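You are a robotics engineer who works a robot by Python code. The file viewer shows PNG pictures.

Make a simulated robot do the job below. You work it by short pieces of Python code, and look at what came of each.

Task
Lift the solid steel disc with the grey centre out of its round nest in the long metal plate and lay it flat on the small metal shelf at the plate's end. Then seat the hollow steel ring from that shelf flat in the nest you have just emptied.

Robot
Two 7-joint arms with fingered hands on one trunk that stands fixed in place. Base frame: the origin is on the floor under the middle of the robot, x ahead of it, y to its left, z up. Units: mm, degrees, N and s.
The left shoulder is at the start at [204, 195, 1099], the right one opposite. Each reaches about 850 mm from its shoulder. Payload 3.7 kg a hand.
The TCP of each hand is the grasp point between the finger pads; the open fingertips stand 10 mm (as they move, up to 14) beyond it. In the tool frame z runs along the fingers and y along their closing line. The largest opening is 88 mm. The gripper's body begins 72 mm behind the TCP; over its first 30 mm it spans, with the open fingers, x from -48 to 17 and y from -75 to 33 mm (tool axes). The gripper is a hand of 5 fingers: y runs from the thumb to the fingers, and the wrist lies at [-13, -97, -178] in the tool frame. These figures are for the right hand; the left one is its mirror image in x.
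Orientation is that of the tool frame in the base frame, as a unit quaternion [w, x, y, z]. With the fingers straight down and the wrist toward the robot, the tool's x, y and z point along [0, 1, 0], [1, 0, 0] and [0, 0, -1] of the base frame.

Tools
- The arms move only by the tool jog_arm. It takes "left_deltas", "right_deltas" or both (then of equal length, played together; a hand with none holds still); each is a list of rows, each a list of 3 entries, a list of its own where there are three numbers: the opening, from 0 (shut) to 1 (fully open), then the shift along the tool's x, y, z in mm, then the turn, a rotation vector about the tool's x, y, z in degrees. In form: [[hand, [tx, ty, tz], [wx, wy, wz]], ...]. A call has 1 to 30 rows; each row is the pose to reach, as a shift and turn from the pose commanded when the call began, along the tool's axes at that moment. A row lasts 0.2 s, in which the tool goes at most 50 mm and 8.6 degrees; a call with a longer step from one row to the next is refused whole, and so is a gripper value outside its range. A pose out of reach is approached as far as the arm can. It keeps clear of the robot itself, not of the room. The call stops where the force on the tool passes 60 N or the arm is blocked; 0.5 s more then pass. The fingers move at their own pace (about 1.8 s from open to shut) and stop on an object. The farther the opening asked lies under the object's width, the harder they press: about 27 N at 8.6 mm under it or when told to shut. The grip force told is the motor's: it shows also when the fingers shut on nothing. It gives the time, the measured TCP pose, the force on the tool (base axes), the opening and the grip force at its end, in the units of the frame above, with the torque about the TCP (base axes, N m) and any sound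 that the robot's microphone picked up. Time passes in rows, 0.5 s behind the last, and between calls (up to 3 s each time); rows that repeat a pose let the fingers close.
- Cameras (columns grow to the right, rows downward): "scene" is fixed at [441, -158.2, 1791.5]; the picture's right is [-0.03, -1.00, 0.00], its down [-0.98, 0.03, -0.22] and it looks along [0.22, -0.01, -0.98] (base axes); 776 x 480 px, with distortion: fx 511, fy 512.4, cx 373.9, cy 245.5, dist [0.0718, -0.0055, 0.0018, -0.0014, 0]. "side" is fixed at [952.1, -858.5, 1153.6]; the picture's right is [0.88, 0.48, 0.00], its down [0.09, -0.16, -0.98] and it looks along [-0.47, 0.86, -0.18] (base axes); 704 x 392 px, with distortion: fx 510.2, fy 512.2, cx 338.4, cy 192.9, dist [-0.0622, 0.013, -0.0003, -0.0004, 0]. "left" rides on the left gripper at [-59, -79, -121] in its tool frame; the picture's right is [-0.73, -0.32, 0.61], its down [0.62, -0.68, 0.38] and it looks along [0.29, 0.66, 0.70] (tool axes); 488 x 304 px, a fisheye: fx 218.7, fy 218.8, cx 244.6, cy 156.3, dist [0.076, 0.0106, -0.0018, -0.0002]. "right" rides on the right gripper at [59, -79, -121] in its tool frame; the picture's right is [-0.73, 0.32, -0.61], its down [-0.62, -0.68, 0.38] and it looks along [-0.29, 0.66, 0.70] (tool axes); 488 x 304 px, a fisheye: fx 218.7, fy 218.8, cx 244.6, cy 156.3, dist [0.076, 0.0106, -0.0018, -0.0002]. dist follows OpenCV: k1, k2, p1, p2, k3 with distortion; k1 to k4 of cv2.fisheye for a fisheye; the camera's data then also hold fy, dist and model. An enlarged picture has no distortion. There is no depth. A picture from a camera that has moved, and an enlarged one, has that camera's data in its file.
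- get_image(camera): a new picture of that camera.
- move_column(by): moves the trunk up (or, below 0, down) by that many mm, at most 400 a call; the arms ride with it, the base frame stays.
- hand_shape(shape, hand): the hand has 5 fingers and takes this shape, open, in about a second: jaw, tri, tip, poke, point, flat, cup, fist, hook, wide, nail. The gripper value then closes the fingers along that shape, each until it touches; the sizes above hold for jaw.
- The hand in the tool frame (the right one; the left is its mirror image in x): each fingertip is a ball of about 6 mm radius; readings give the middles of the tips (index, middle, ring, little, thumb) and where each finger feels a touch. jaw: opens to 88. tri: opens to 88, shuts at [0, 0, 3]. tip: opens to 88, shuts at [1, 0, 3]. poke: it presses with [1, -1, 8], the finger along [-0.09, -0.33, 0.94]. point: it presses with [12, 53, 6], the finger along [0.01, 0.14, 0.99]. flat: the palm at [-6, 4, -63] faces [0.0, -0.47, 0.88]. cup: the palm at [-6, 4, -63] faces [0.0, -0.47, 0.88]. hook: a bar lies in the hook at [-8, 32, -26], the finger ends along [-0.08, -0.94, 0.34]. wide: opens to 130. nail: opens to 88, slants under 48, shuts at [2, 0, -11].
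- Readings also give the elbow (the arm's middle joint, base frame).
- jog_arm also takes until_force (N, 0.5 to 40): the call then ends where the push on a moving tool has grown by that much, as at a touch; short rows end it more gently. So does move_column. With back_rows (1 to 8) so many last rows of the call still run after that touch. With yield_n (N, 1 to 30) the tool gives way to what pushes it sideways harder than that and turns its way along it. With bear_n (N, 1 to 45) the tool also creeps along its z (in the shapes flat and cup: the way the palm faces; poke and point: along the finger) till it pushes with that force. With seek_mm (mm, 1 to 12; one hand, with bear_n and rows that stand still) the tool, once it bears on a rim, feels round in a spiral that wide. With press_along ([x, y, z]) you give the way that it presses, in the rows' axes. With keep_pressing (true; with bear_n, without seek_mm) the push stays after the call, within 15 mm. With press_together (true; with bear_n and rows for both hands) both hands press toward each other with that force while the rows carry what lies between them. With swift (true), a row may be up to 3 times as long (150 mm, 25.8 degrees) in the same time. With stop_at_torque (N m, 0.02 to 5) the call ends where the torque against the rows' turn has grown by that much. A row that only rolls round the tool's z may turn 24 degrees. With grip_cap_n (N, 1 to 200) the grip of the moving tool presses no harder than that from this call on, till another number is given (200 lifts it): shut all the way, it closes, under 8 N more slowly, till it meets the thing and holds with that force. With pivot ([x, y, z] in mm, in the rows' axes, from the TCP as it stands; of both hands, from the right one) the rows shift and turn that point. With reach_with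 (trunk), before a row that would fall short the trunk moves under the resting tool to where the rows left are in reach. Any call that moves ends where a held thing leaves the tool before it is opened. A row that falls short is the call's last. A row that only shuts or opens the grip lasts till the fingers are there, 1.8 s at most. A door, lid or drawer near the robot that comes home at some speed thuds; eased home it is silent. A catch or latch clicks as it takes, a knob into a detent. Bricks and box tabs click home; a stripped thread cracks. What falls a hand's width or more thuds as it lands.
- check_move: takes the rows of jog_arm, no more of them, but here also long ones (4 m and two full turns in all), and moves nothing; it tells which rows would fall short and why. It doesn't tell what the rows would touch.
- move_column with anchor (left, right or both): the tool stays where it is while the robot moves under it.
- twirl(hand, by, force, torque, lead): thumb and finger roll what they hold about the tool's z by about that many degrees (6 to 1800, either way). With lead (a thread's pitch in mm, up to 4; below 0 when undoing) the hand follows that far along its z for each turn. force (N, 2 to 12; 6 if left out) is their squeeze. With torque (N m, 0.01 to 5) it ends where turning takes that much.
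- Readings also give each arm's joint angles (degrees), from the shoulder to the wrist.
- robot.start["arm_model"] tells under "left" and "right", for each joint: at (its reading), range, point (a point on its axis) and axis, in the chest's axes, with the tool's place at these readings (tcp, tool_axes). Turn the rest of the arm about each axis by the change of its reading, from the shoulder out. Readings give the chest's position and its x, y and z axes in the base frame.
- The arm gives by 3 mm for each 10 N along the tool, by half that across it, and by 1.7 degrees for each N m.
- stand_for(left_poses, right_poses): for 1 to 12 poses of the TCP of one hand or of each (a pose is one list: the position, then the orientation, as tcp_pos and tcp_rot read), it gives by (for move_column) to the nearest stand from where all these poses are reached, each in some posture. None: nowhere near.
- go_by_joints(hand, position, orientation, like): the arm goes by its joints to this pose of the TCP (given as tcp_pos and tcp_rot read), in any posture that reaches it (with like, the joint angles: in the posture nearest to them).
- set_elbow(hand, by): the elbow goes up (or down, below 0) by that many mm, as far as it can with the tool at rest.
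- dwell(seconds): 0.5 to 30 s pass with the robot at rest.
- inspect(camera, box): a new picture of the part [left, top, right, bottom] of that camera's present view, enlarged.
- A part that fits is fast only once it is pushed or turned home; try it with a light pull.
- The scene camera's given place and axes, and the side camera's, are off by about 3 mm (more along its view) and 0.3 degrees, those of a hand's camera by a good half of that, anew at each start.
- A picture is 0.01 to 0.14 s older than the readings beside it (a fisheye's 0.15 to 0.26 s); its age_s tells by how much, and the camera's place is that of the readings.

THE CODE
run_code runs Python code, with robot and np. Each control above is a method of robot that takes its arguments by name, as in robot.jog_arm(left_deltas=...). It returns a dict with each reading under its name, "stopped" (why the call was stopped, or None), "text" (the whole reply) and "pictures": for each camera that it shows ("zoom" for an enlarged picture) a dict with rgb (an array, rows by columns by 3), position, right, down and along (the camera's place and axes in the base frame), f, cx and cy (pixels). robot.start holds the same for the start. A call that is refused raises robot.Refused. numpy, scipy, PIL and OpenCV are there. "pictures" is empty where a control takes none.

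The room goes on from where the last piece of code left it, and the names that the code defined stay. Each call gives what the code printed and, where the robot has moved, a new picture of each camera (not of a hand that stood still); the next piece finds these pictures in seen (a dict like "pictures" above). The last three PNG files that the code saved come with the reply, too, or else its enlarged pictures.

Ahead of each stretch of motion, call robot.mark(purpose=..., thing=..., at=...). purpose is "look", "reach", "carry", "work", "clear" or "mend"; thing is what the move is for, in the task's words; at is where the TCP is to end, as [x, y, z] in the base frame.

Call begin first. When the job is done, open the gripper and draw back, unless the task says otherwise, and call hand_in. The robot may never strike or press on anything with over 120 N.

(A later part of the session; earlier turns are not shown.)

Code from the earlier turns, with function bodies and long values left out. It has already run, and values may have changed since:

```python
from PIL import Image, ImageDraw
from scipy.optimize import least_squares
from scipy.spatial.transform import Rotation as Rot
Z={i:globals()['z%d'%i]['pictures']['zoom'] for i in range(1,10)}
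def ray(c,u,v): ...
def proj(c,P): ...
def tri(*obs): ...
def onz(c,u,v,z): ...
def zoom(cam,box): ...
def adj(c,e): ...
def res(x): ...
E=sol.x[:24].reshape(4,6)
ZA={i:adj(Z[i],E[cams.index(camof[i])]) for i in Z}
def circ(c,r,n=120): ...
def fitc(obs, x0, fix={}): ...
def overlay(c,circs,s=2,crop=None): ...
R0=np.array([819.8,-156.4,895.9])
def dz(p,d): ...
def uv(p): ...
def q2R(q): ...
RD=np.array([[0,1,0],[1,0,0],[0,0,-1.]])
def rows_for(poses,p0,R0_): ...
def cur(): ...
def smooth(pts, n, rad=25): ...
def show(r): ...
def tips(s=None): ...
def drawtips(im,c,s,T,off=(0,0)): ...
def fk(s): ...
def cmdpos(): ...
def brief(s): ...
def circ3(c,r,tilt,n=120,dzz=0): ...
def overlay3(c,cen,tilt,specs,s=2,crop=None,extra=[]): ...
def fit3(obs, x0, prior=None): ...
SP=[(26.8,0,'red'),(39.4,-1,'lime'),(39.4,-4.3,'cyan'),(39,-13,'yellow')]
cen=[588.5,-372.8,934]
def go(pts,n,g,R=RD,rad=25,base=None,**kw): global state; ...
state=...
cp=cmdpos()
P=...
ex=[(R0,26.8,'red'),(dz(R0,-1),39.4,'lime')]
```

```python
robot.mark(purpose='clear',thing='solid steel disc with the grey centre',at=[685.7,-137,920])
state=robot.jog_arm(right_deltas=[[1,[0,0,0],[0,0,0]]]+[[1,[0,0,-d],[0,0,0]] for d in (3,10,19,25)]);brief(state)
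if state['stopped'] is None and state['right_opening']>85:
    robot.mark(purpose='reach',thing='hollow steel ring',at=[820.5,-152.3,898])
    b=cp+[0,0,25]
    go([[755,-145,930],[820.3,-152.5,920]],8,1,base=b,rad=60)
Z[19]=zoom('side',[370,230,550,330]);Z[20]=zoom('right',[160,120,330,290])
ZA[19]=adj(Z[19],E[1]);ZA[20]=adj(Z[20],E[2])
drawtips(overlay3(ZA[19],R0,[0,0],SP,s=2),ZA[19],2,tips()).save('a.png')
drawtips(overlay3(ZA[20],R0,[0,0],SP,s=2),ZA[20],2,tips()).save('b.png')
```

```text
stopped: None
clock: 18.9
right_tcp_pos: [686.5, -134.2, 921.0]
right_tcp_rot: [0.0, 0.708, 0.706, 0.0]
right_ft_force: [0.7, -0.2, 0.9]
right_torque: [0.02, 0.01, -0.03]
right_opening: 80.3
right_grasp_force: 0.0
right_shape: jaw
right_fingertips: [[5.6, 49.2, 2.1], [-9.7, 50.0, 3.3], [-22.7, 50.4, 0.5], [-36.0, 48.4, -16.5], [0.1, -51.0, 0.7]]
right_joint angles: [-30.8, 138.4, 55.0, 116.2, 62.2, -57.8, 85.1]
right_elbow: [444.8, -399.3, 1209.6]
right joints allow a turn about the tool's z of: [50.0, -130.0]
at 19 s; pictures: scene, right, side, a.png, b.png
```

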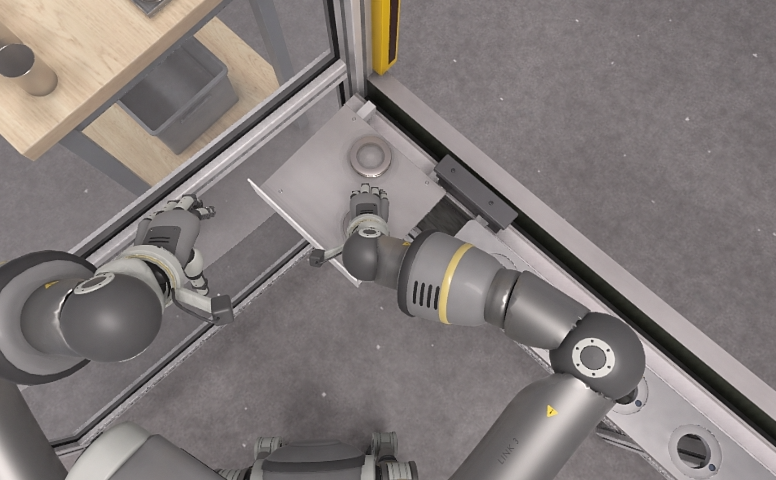

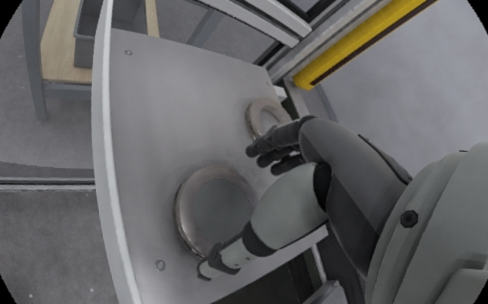

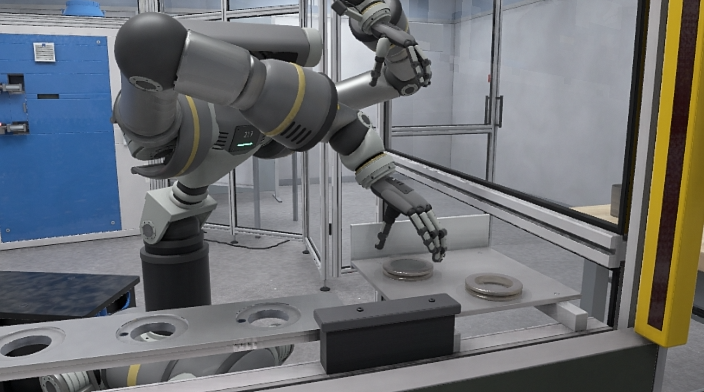

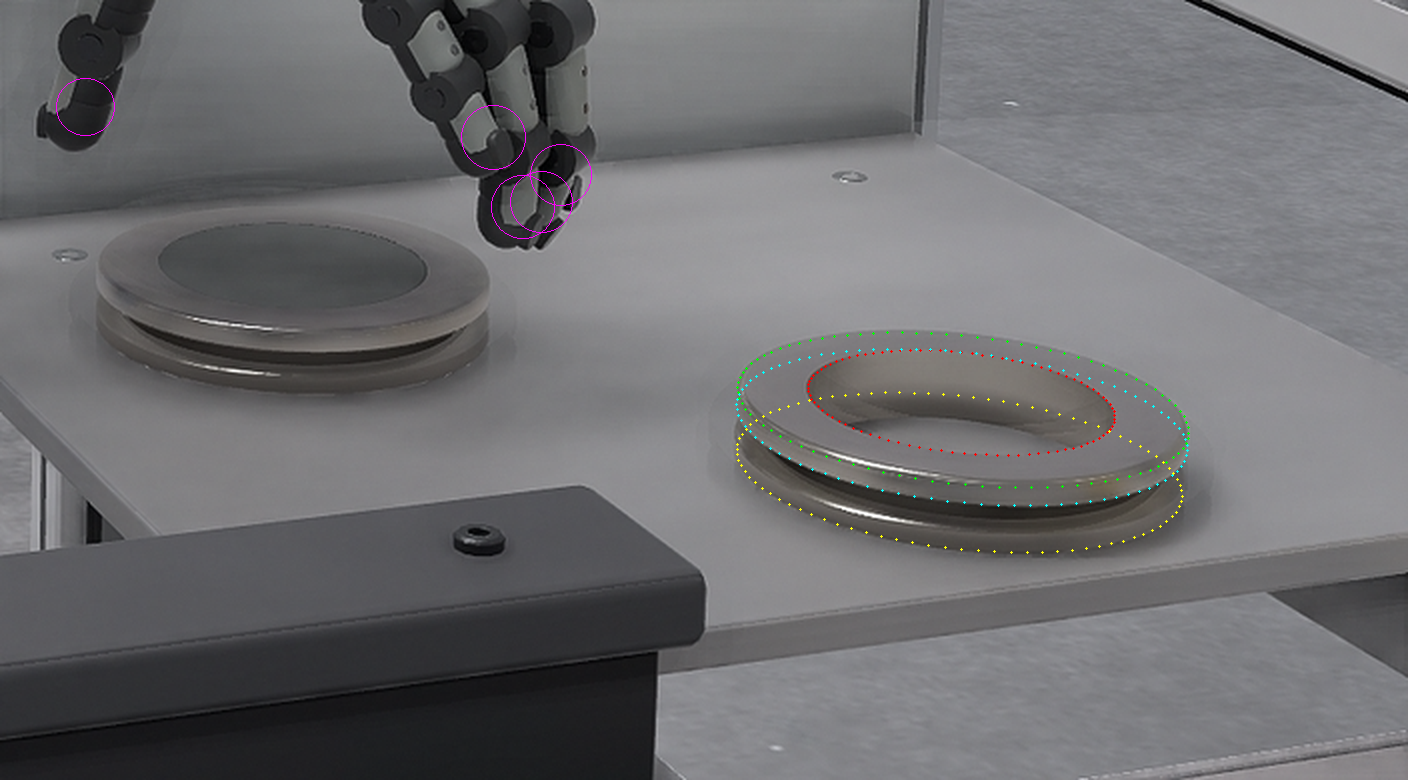

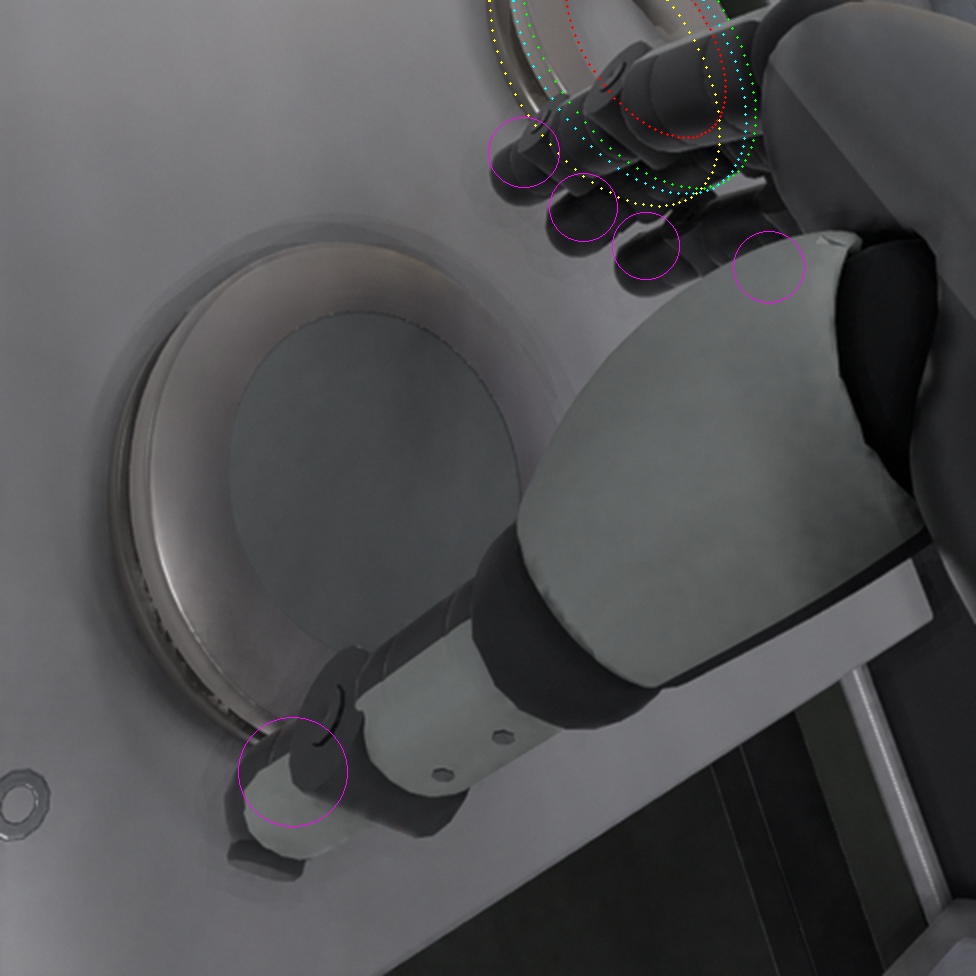

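```python
robot.mark(purpose='reach',thing='hollow steel ring',at=[820.5,-152.3,898])
b=cp+[0,0,25]
go([[755,-145,930],[820.3,-152.5,920]],8,1,base=b,rad=60)
Z[19]=zoom('side',[420,235,560,320]);Z[20]=zoom('right',[160,120,330,290])
ZA[19]=adj(Z[19],E[1]);ZA[20]=adj(Z[20],E[2])
drawtips(overlay3(ZA[19],R0,[0,0],SP,s=2),ZA[19],2,tips()).save('a.png')
drawtips(overlay3(ZA[20],R0,[0,0],SP,s=2),ZA[20],2,tips()).save('b.png')
```

```text
stopped: None
clock: 21.2
right_tcp_pos: [821.0, -151.6, 919.3]
right_tcp_rot: [0.0, 0.708, 0.706, 0.0]
right_ft_force: [0.0, -0.4, 0.6]
right_torque: [-0.01, -0.02, 0.02]
right_opening: 80.3
right_grasp_force: 0.0
right_shape: jaw
right_fingertips: [[5.6, 49.2, 2.1], [-9.7, 50.0, 3.3], [-22.7, 50.4, 0.5], [-36.0, 48.4, -16.5], [0.1, -51.0, 0.7]]
right_joint angles: [-44.4, 146.8, 66.2, 82.1, 72.3, -52.9, 59.0]
right_elbow: [491.8, -352.4, 1161.4]
right joints allow a turn about the tool's z of: [10.0, -60.0]
at 21 s; pictures: scene, right, side, a.png, b.png
```

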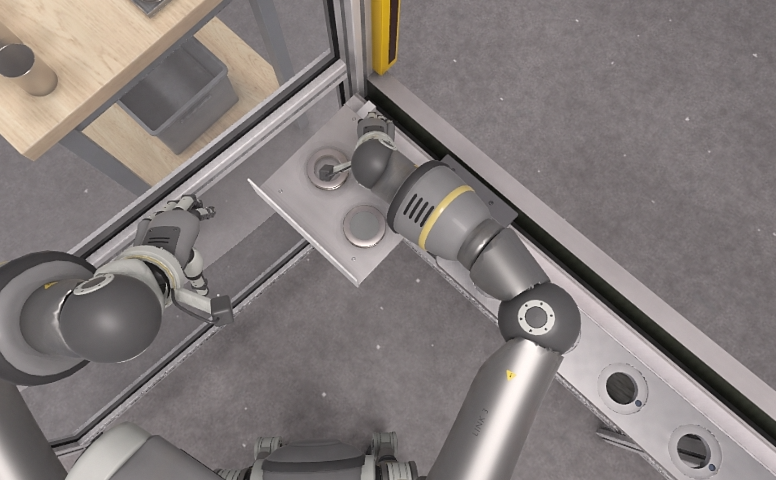

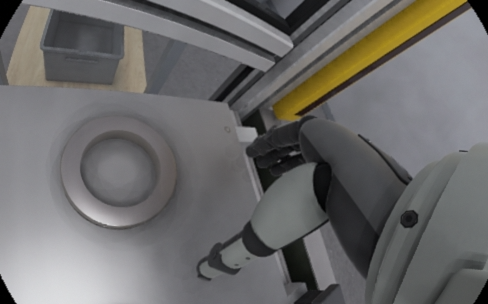

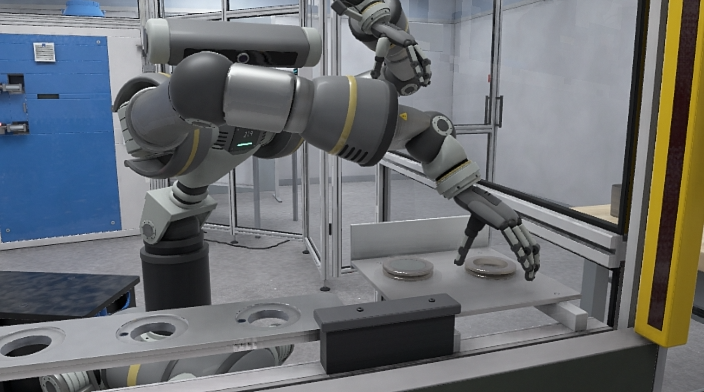

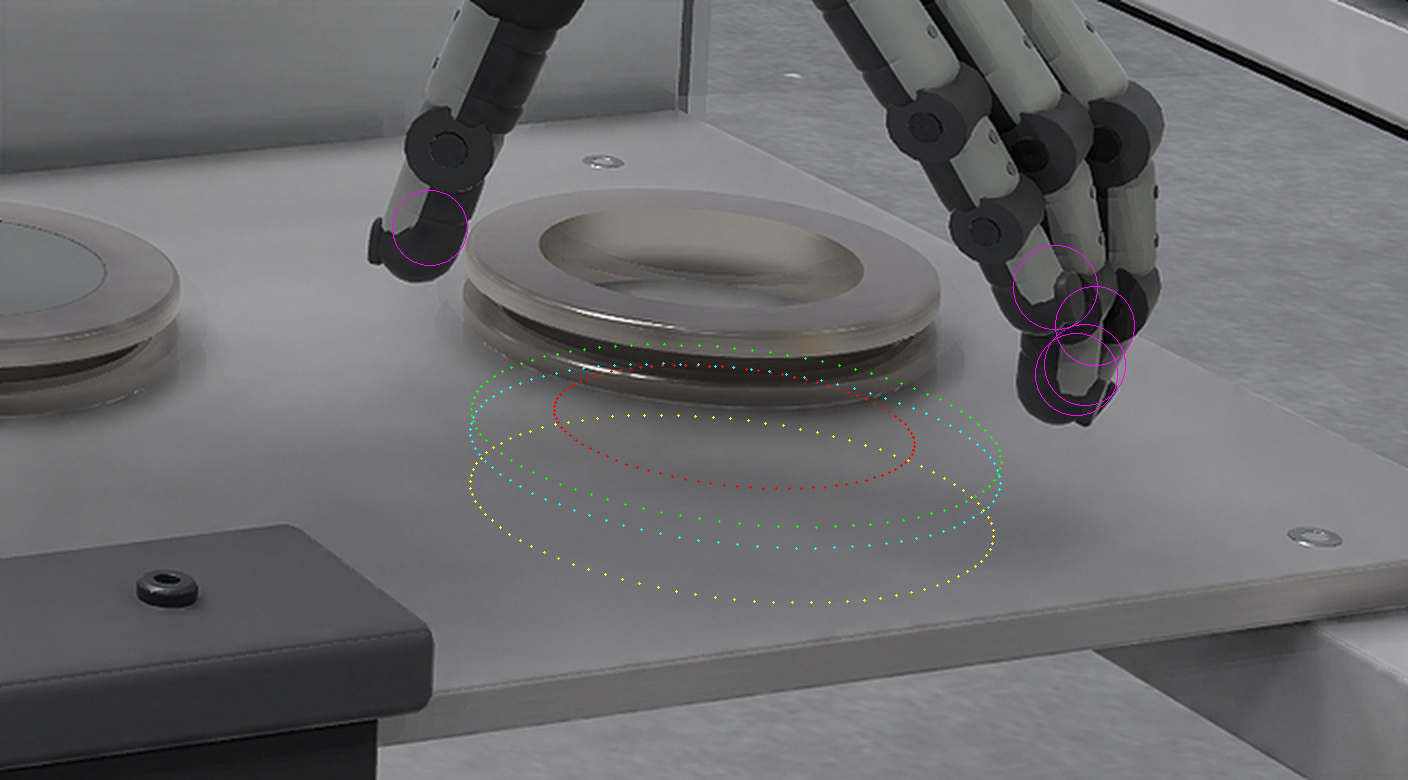

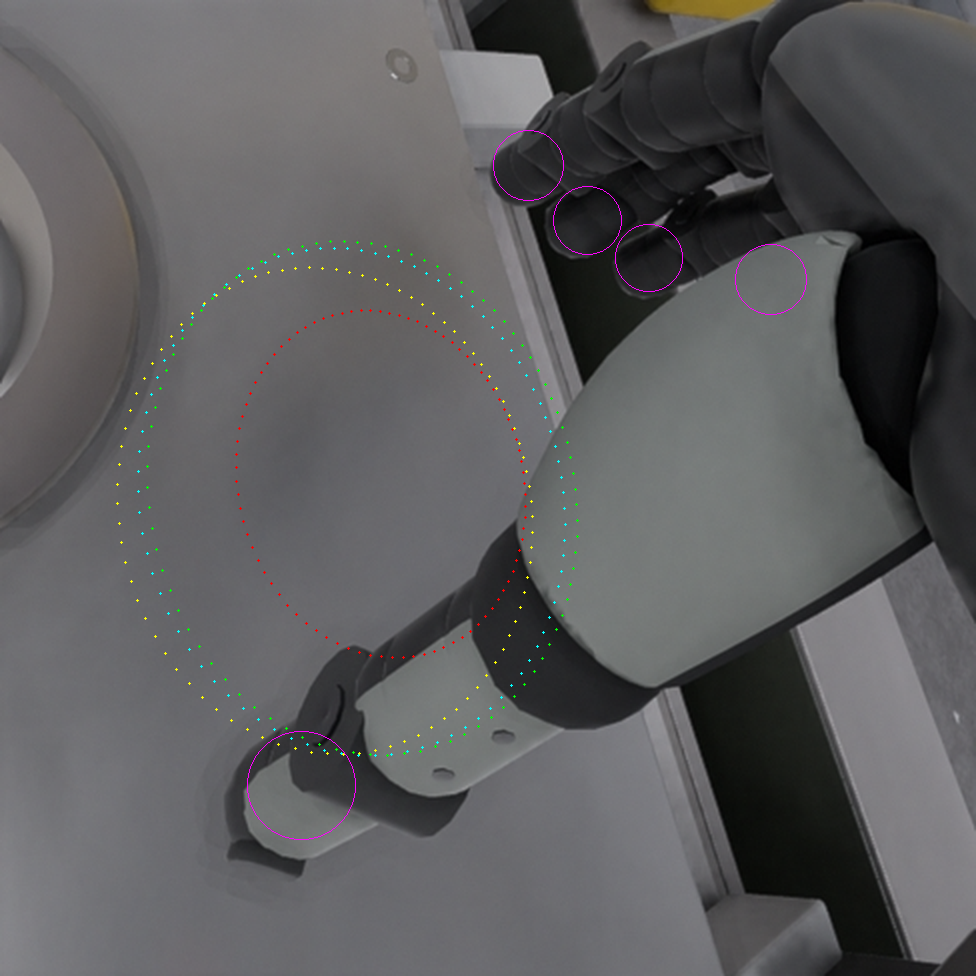

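```python
Z[21]=zoom('right',[45,100,195,245]);Z[22]=zoom('scene',[280,130,400,260]);Z[23]=zoom('side',[450,240,540,300])
ZA[21]=adj(Z[21],E[2]);ZA[22]=adj(Z[22],E[0]);ZA[23]=adj(Z[23],E[1])
a=robot.start['pictures']['right']['rgb'][100:300,180:340];b=seen['right']['rgb'][100:300,180:340]
print(state['text'])
```

```text
clock: 21.2
left_tcp_pos: [585.8, 49.7, 1180.5]
left_tcp_rot: [0.0, 0.707, 0.707, -0.001]
left_ft_force: [-0.3, -0.6, -0.2]
left_torque: [-0.02, -0.01, -0.01]
left_opening: 87.7
left_grasp_force: 0.1
left_shape: jaw
left_fingertips: [[-5.5, 48.5, 1.4], [9.1, 50.0, 2.4], [23.3, 50.7, -0.4], [35.4, 47.3, -16.2], [-0.4, -50.0, 1.8]]
left_joint angles: [137.8, 28.4, -59.6, 112.4, 80.0, -115.0, 77.0]
left_elbow: [489.0, 327.2, 1201.5]
right_tcp_pos: [821.0, -151.6, 919.3]
right_tcp_rot: [0.0, 0.708, 0.706, 0.0]
right_ft_force: [0.0, -0.4, 0.6]
right_torque: [-0.01, -0.02, 0.02]
right_opening: 80.3
right_grasp_force: 0.0
right_shape: jaw
right_fingertips: [[5.6, 49.2, 2.1], [-9.7, 50.0, 3.3], [-22.7, 50.4, 0.5], [-36.0, 48.4, -16.5], [0.1, -51.0, 0.7]]
right_joint angles: [-44.4, 146.8, 66.2, 82.1, 72.3, -52.9, 59.0]
right_elbow: [491.8, -352.4, 1161.4]
right joints allow a turn about the tool's z of: [10.0, -60.0]
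trunk travel left (down, up): [-127.0, 289.0]
chest position: [185.1, -1.2, 1111.2]
chest axes: [[0.855, 0.0, -0.5186], [0.0, 1.0, 0.0], [0.5186, 0.0, 0.855]]
at 23 s; pictures: 053_zoom.png, 054_zoom.png, 055_zoom.png
```

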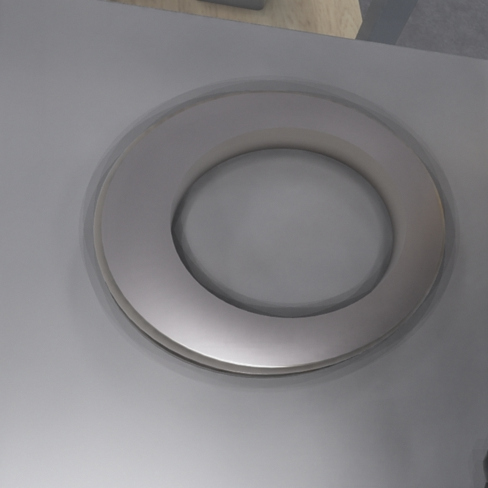

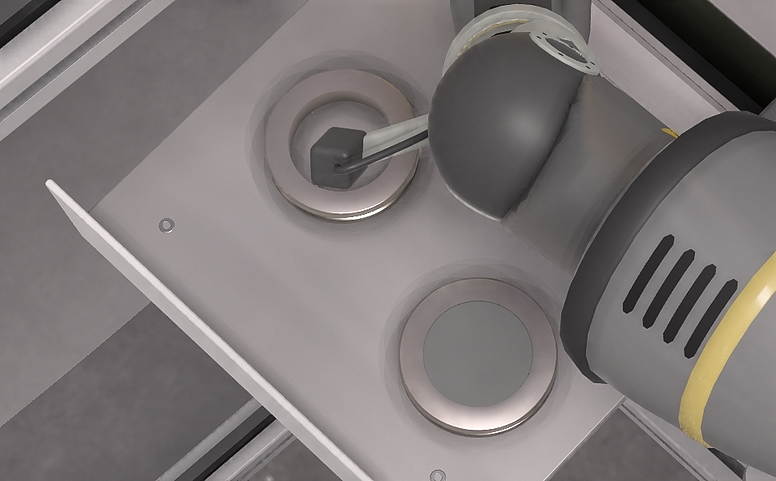

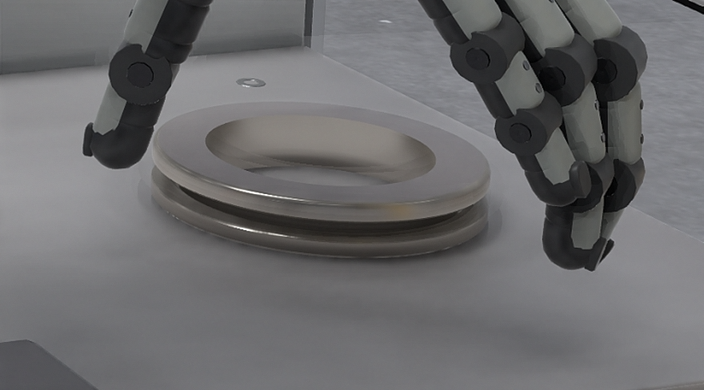

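```python
o22=(ZA[22],26.8,0,[(289,143),(340,91),(303,107),(303,178)])
o23=(ZA[23],26.8,0,[(206,140),(436,160),(300,116),(340,186)])
o21=(ZA[21],26.8,0,[(172,230),(405,225),(290,317),(275,128)])
print(fit3([o22,o23],[795,-80,896,0,0],prior=[50,50,5,.1,.1]))
print(fit3([o21],[795,-80,896.5,0,0],prior=[50,50,.1,.1,.1]))
R1=fit3([o22,o23],[795,-80,896,0,0],prior=[50,50,5,.1,.1])[0][:3]
print(uv(R1))
print('disc',fit3([(ZA[22],26.8,0,[(423,353),(532,353),(478,301),(478,406)])],[685,-140,895.9,0,0],prior=[50,50,.1,.1,.1]))
overlay3(ZA[21],R1,[0,0],SP,s=2).save('a.png');overlay3(ZA[23],R1,[0,0],SP,s=2).save('b.png')
a=robot.start['pictures']['right']['rgb'][100:300,180:340];b=seen['right']['rgb'][100:300,180:340]
Image.fromarray(np.hstack([a,b]).astype('uint8')).resize((1280,800),Image.LANCZOS).save('c.png')
cp=cmdpos();print(cp)
G=np.array([R1[0]+.8,R1[1]+4,897.3])
P=list(smooth([cp,[G[0],G[1],922],G],10))+list(smooth([G,[G[0],G[1],955],[587.5,-369.5,955],[587.5,-369.5,893]],19))
print(robot.check_move(right_deltas=rows_for([(1,p,RD) for p in P],cp,RD))['text'])
```

```text
(array([ 7.9769e+02, -7.5270e+01,  8.9558e+02, -1.0000e-02, -1.0000e-02]), array([-0.9,  0.1,  0.2,  0.9,  0.2,  0.4, -0.2, -0.2,  0.1,  0.1, -0.1,
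       -0.1, -0.1]))
(array([798.15, -75.08, 896.5 ,   0.  ,  -0.  ]), array([-0.2, -0.4,  0.2,  0.1,  0.1,  0.1, -0. ,  0. , -0. ]))
[510.8 617.3 895.6]
disc (array([ 684.78, -140.69,  895.9 ,   -0.  ,    0.  ]), array([-0.2, -0.2, -0.4, -0.4, -0. , -0. , -0. , -0. ,  0. ]))
[ 820.2  -153.06  920.02]
right hand would fall short: row 4, 5, 6, 7, 8, 9, 10, 11, 12, 13, 14, 15 (row 4: joint 2 at its end (1 is at the shoulder); short by 4.0 mm and 0.0 degrees; another posture of the arm reaches the last pose; with reach_with the robot looks for a place from which the rows are in reach)
right fingertips at the last pose, as now bent (base frame): [[637.0, -364.0, 891.0], [638.0, -378.0, 890.0], [638.0, -392.0, 893.0], [636.0, -405.0, 909.0], [537.0, -369.0, 892.0]]
at 26 s; pictures: scene, side, a.png, b.png, c.png
```

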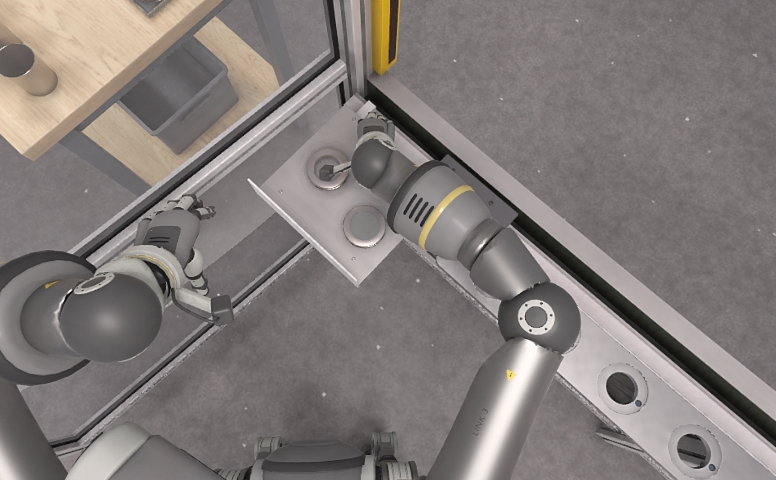

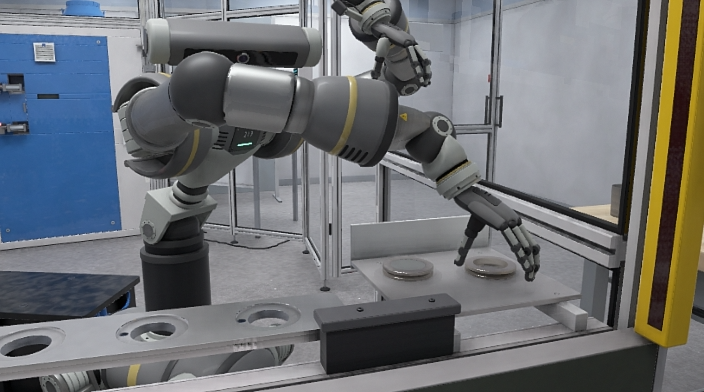

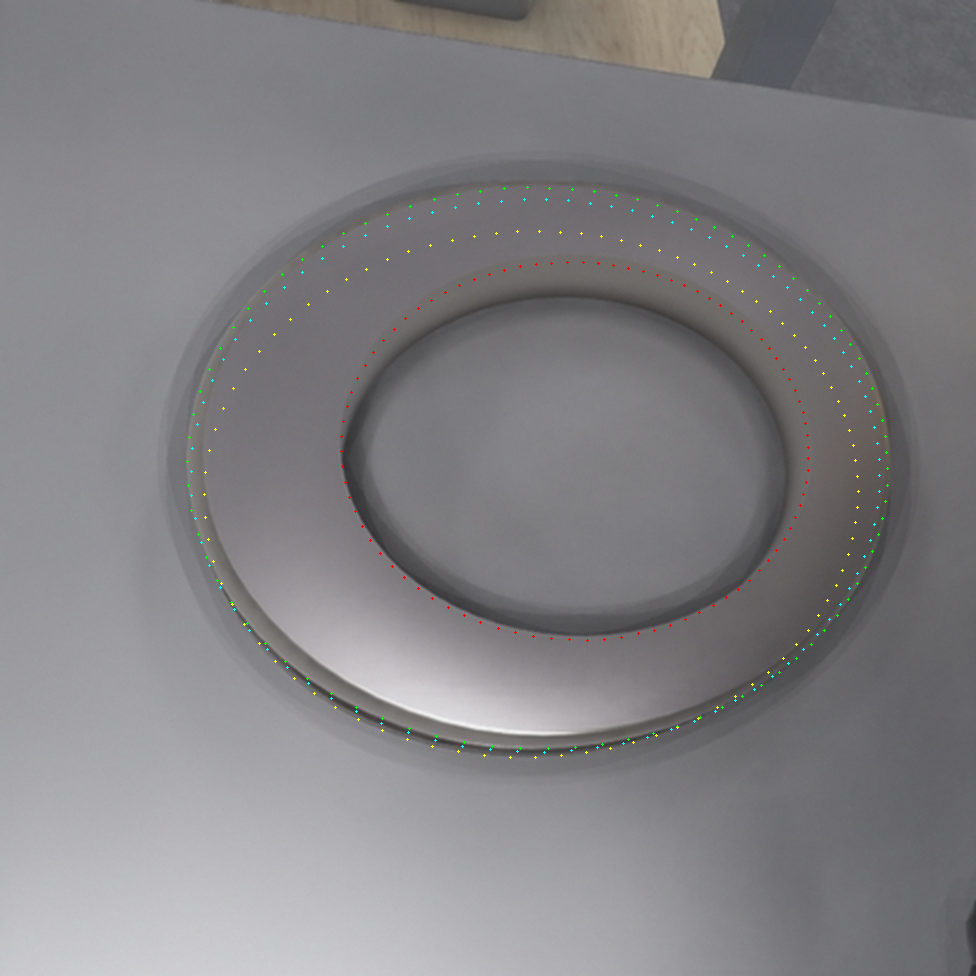

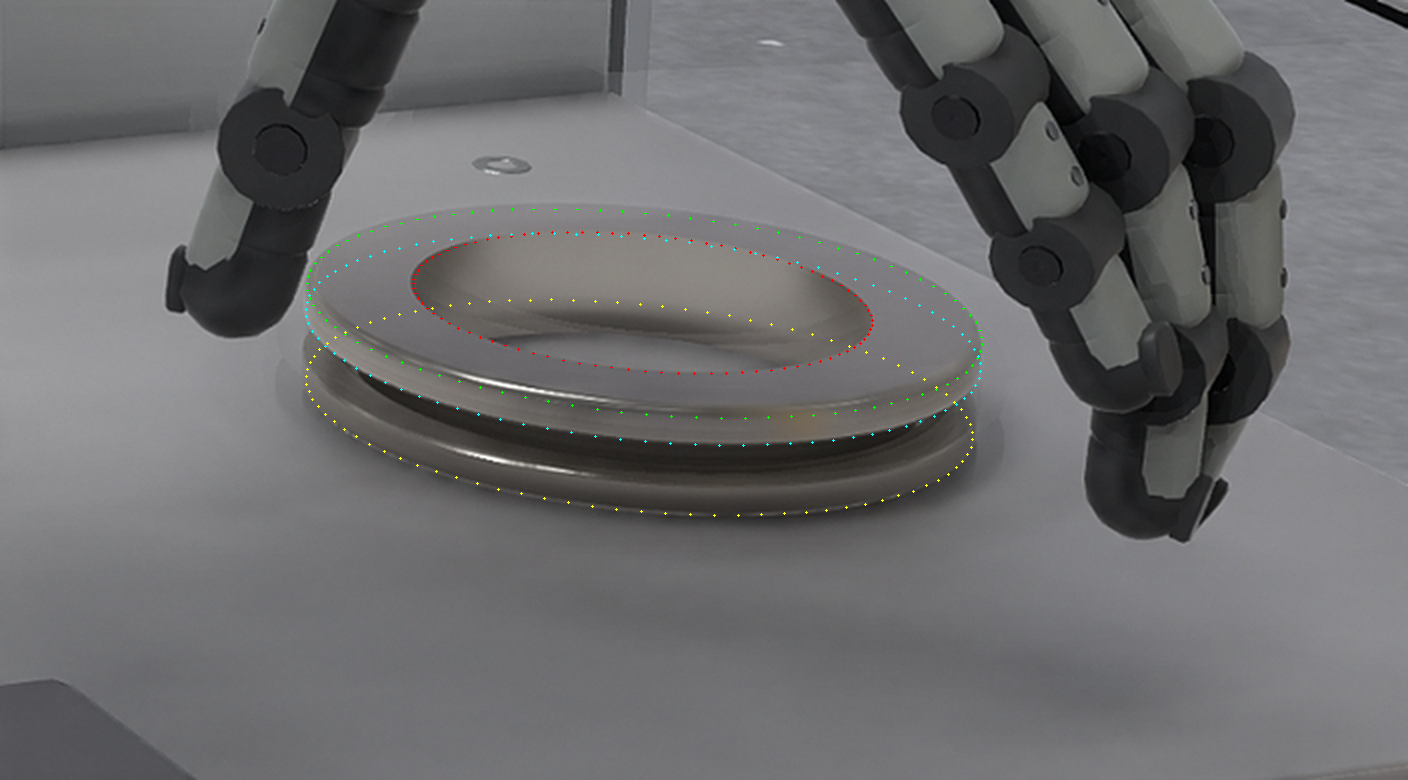

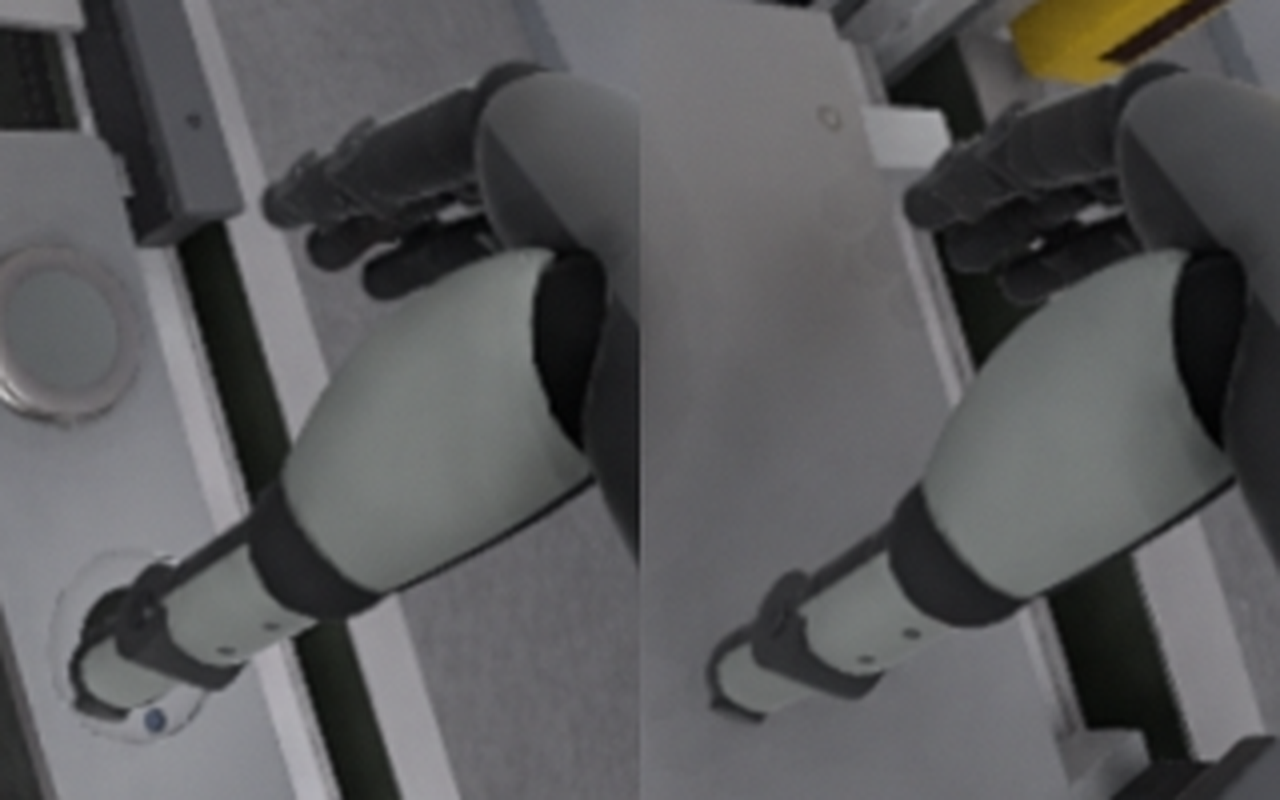

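```python
R1=np.array([798.3,-75.0,896.5]);N1=np.array([587.6,-372.6,883.5])
def RY(a): return Rot.from_euler('z',a,degrees=True).as_matrix()@RD
def ease(n): t=np.arange(1,n+1)/n;return (1-np.cos(np.pi*t))/2
for yaw in (10,20,30,45):
  for yaw2 in (0,yaw):
    R=RY(yaw);G=R1+R@[3.3,0,0];G[2]=897.3
    A=[(1,p,RY(yaw*e)) for p,e in zip(smooth([cp,[G[0],G[1],921]],8),ease(8))]+[(1,G,R)]
    H=N1+RY(yaw2)@[3.3,0,0]
    B=[(1,p,RY(yaw+(yaw2-yaw)*e)) for p,e in zip(smooth([G,[G[0],G[1],945],[H[0],H[1],945],[H[0],H[1],893]],19),ease(19))]
    print(yaw,yaw2,robot.check_move(right_deltas=rows_for(A+B,cp,RD))['text'].split('\n')[0])
Z[24]=zoom('scene',[200,30,400,200]);Z[25]=zoom('side',[480,170,680,330]);Z[26]=zoom('right',[130,0,330,150])
ZA[24]=adj(Z[24],E[0]);ZA[25]=adj(Z[25],E[1]);ZA[26]=adj(Z[26],E[2])
```

```text
10 0 right hand would fall short: row 5, 6, 7, 8, 9, 10, 11, 12, 13 (row 5: joint 2 at its end (1 is at the shoulder); short by 14.0 mm and 2.0 degrees; another posture of the arm reaches the last pose; with reach_with the robot looks for a place from which the rows are in reach)
10 10 right hand would fall short: row 5, 6, 7, 8, 9, 10, 11, 12, 13 (row 5: joint 2 at its end (1 is at the shoulder); short by 14.0 mm and 2.0 degrees; another posture of the arm reaches the last pose; with reach_with the robot looks for a place from which the rows are in reach)
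20 0 right hand would fall short: row 6, 7, 8, 9, 10, 11, 12 (row 6: joint 2 at its end (1 is at the shoulder); short by 9.0 mm and 2.0 degrees; another posture of the arm reaches the last pose; with reach_with the robot looks for a place from which the rows are in reach)
20 20 right hand would fall short: row 6, 7, 8, 9, 10, 11, 12 (row 6: joint 2 at its end (1 is at the shoulder); short by 9.0 mm and 2.0 degrees; another posture of the arm reaches the last pose; with reach_with the robot looks for a place from which the rows are in reach)
30 0 right hand would fall short: row 7, 8, 9, 10, 11, 12 (row 7: joint 2 at its end (1 is at the shoulder); short by 7.0 mm and 2.0 degrees; another posture of the arm reaches the last pose; with reach_with the robot looks for a place from which the rows are in reach)
30 30 right hand would fall short: row 7, 8, 9, 10, 11, 12 (row 7: joint 2 at its end (1 is at the shoulder); short by 7.0 mm and 2.0 degrees; another posture of the arm reaches the last pose; with reach_with the robot looks for a place from which the rows are in reach)
45 0 right hand would fall short: row 7, 8, 9, 10, 11, 12 (row 7: joint 2 at its end (1 is at the shoulder); short by 4.0 mm and 2.0 degrees; another posture of the arm reaches the last pose; with reach_with the robot looks for a place from which the rows are in reach)
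45 45 right hand would fall short: row 7, 8, 9, 10, 11, 12 (row 7: joint 2 at its end (1 is at the shoulder); short by 4.0 mm and 2.0 degrees; another posture of the arm reaches the last pose; with reach_with the robot looks for a place from which the rows are in reach)
at 29 s; pictures: scene, side, 067_zoom.png, 068_zoom.png, 069_zoom.png
```

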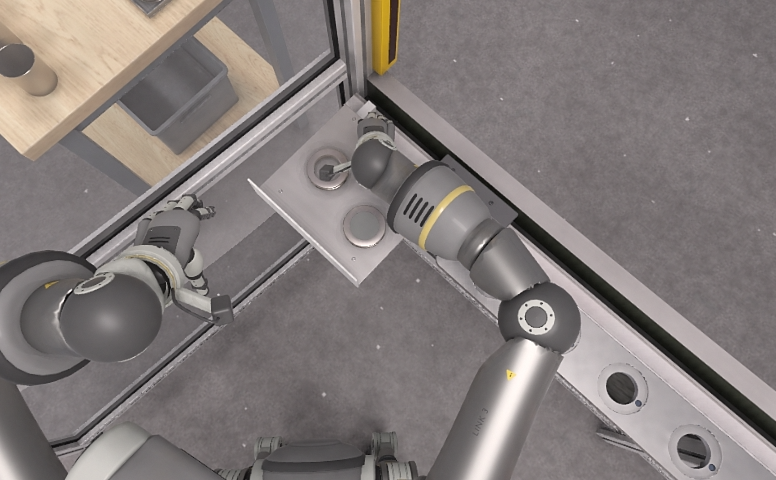

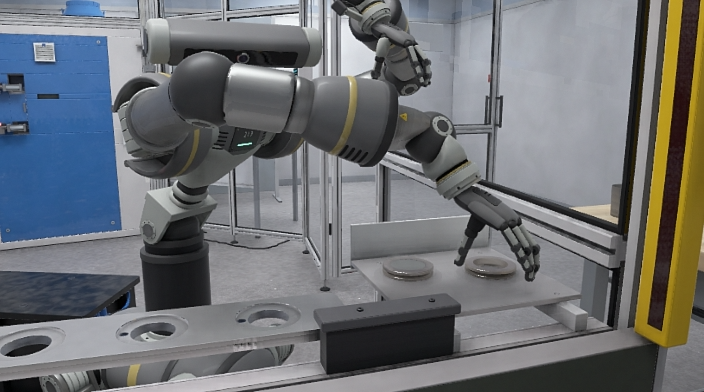

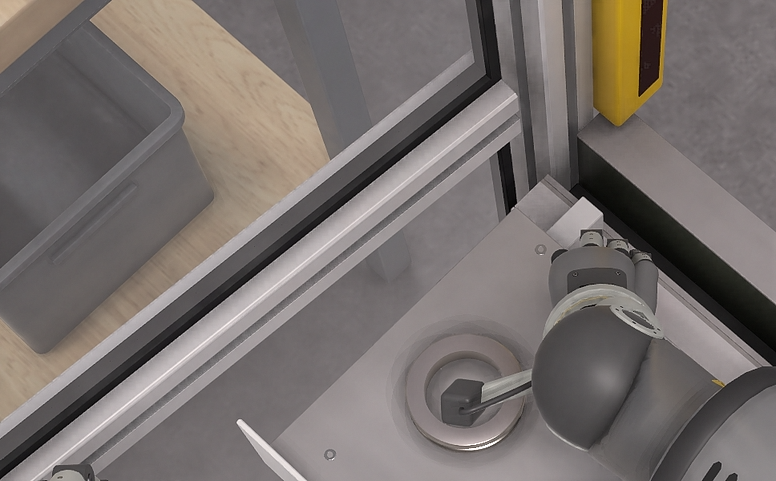

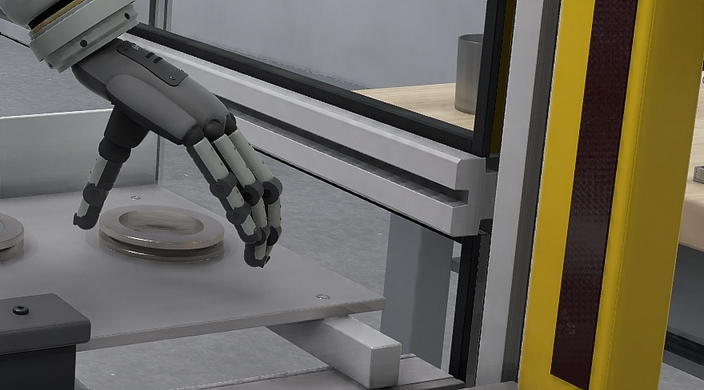

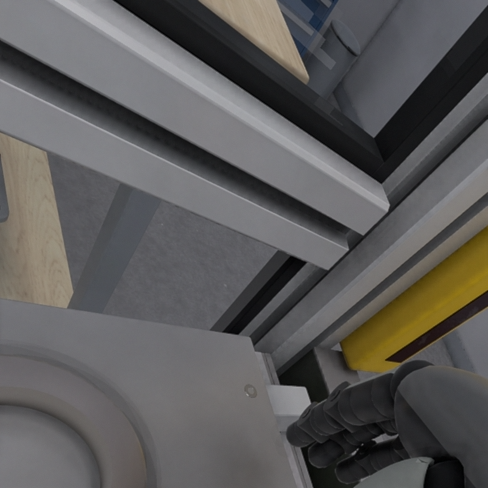

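```python
p,e=tri((ZA[24],517,95),(ZA[25],468,162),(ZA[26],388,207));print('rail top inner',uv(p),e)
p,e=tri((ZA[24],521,134),(ZA[25],466,236),(ZA[26],328,269));print('rail bottom inner',uv(p),e)
p,e=tri((ZA[24],474,52),(ZA[25],474,131),(ZA[26],376,137));print('glass corner',uv(p),e)
print('left elbow',uv(state['left_elbow']))
def pose(p,R):
    q=Rot.from_matrix(R).as_quat();return [float(a) for a in p]+[float(q[3]),float(q[0]),float(q[1]),float(q[2])]
def FK(side,q,cpos,C,allpts=False):
    m=robot.start['arm_model'][side];q=np.array(q)-m['at'];R=np.eye(3);t=np.zeros(3);pts=[]
    for a,p,ax in zip(q,m['point'],m['axis']):
        p=np.array(p);pts.append(cpos+C@(R@p+t))
        Ri=Rot.from_rotvec(np.radians(a)*np.array(ax)/np.linalg.norm(ax)).as_matrix()
        t=t+R@(p-Ri@p);R=R@Ri
    out=cpos+C@(R@np.array(m['tcp'])+t),C@R@np.array(m['tool_axes']).T
    return (*out,np.array(pts)) if allpts else out
def chest(dzz):
    L=357.5;z0=1110.8-L*.8521;c=(1110.8+dzz-z0)/L;s=np.sqrt(1-c*c)
    return np.array([L*s,0,1110.8+dzz]),np.array([[c,0,s],[0,1,0],[-s,0,c]])
def minj2(p,R,dzz,q0):
    cpos,C=chest(dzz)
    def f(q):
        pp,RR=FK('right',q,cpos,C)
        return np.r_[pp-p,np.degrees(Rot.from_matrix(RR@R.T).as_rotvec())*3,(q[1]-100)*.01]
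    s=least_squares(f,q0);return s.x.round(1),np.abs(s.fun[:6]).max().round(2)
q0=np.array(state['right_joint angles'])
print('now',minj2(np.array([820.3,-152.5,920]),RD,0,q0))
for dzz in (0,-10,-20,-30,-40):
    for yaw in (15,30,45):
        G=R1+RY(yaw)@[3.3,0,0];G[2]=897.3
        print(dzz,yaw,minj2(G,RY(yaw),dzz,q0))
```

```text
rail top inner [601.2 765.9 969.3] [2.2, 1.6, 0.8]
rail bottom inner [601.6 766.9 926.1] [4.2, 3.6, 0.9]
glass corner [625.2 755.2 984.2] [7.8, 6.3, 2.3]
left elbow [ 577.1  114.4 1201.5]
now (array([-58.7, 143.8,  90. ,  82.8,  61.1, -65.4,  53. ]), np.float64(0.0))
0 15 (array([-61.3, 148.9,  90. ,  85.5,  61.7, -60.8,  46.7]), np.float64(0.0))
0 30 (array([-61.2, 147.4,  90. ,  83. ,  72.8, -53.9,  25.6]), np.float64(0.0))
0 45 (array([-61.1, 147.4,  90. ,  78.2,  87.5, -51.1,   0.9]), np.float64(0.0))
-10 15 (array([-57.2, 147.1,  90. ,  89.9,  61.6, -62.6,  48.9]), np.float64(0.0))
-10 30 (array([-57.1, 145.5,  90. ,  87.5,  72.1, -55.4,  28.3]), np.float64(0.0))
-10 45 (array([-57.1, 145.4,  90. ,  83. ,  86.3, -52. ,   4.2]), np.float64(0.0))
-20 15 (array([-53.2, 145.7,  90. ,  93.5,  61.9, -64.3,  50.8]), np.float64(0.0))
-20 30 (array([-53.2, 144. ,  90. ,  91.2,  71.8, -56.8,  30.6]), np.float64(0.0))
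-20 45 (array([-53.2, 143.6,  90. ,  86.9,  85.5, -52.9,   7. ]), np.float64(0.0))
-30 15 (array([-49.3, 144.5,  90. ,  96.6,  62.3, -65.7,  52.3]), np.float64(0.0))
-30 30 (array([-49.3, 142.6,  90. ,  94.5,  71.9, -58. ,  32.5]), np.float64(0.0))
-30 45 (array([-49.3, 142.2,  90. ,  90.3,  85.1, -53.9,   9.3]), np.float64(0.0))
-40 15 (array([-45.5, 143.5,  90. ,  99.3,  63. , -67.1,  53.6]), np.float64(0.0))
-40 30 (array([-45.5, 141.5,  90. ,  97.2,  72.2, -59.2,  34.1]), np.float64(0.0))
-40 45 (array([-45.6, 140.9,  90. ,  93.2,  85. , -54.8,  11.3]), np.float64(0.0))
at 29 s; pictures: none, as the robot has not moved
```

```python
sd=adj(robot.get_image(camera='side')['pictures']['side'],E[1]);sc=adj(robot.get_image(camera='scene')['pictures']['scene'],E[0])
def onu(c,u,v,U):
    o,d=ray(c,u,v);n=np.array([1,1,0])/2**.5;return o+d*(U-o@n)/(d@n)
print('rail end',uv(onu(sd,380,153,601)))
cpos=np.array(state['chest position']);C=np.array(state['chest axes']).T
p,R,pts=FK('left',state['left_joint angles'],cpos,C,True)
print(pts.round(0));print([uv(a) for a in pts]);print(proj(sc,pts).round(0),proj(sd,pts).round(0))
Z[27]=zoom('side',[290,0,480,200]);Z[28]=zoom('scene',[0,180,260,480])
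print(robot.stand_for(right_poses=[pose(R1+RY(35)@[3.3,0,0],RY(35)),pose(N1+[0,0,10],RY(35))])['text'])
```

```text
rail end [ 601.  -101.2  990.2]
[[ 202.  124. 1101.]
 [ 202.  194. 1101.]
 [ 286.  241. 1126.]
 [ 490.  329. 1202.]
 [ 508.  247. 1261.]
 [ 488.   63. 1358.]
 [ 522.   63. 1314.]]
[array([ 230.5,   55.4, 1100.8]), array([ 280. ,    5.9, 1100.8]), array([ 373.1,   31.9, 1125.9]), array([ 579.5,  113.8, 1202.3]), array([ 533.6,  184.2, 1261.5]), array([ 389.7,  301.1, 1357.8]), array([ 413.1,  324.6, 1313.9])]
[[144. 587.]
 [ 82. 591.]
 [ 37. 518.]
 [-67. 338.]
 [-27. 313.]
 [114. 316.]
 [141. 284.]] [[258. 119.]
 [275. 117.]
 [314. 107.]
 [405.  75.]
 [399.  47.]
 [355. -12.]
 [370.  10.]]
by: -100.0
at 31 s; pictures: scene, side, 073_zoom.png, 074_zoom.png
```

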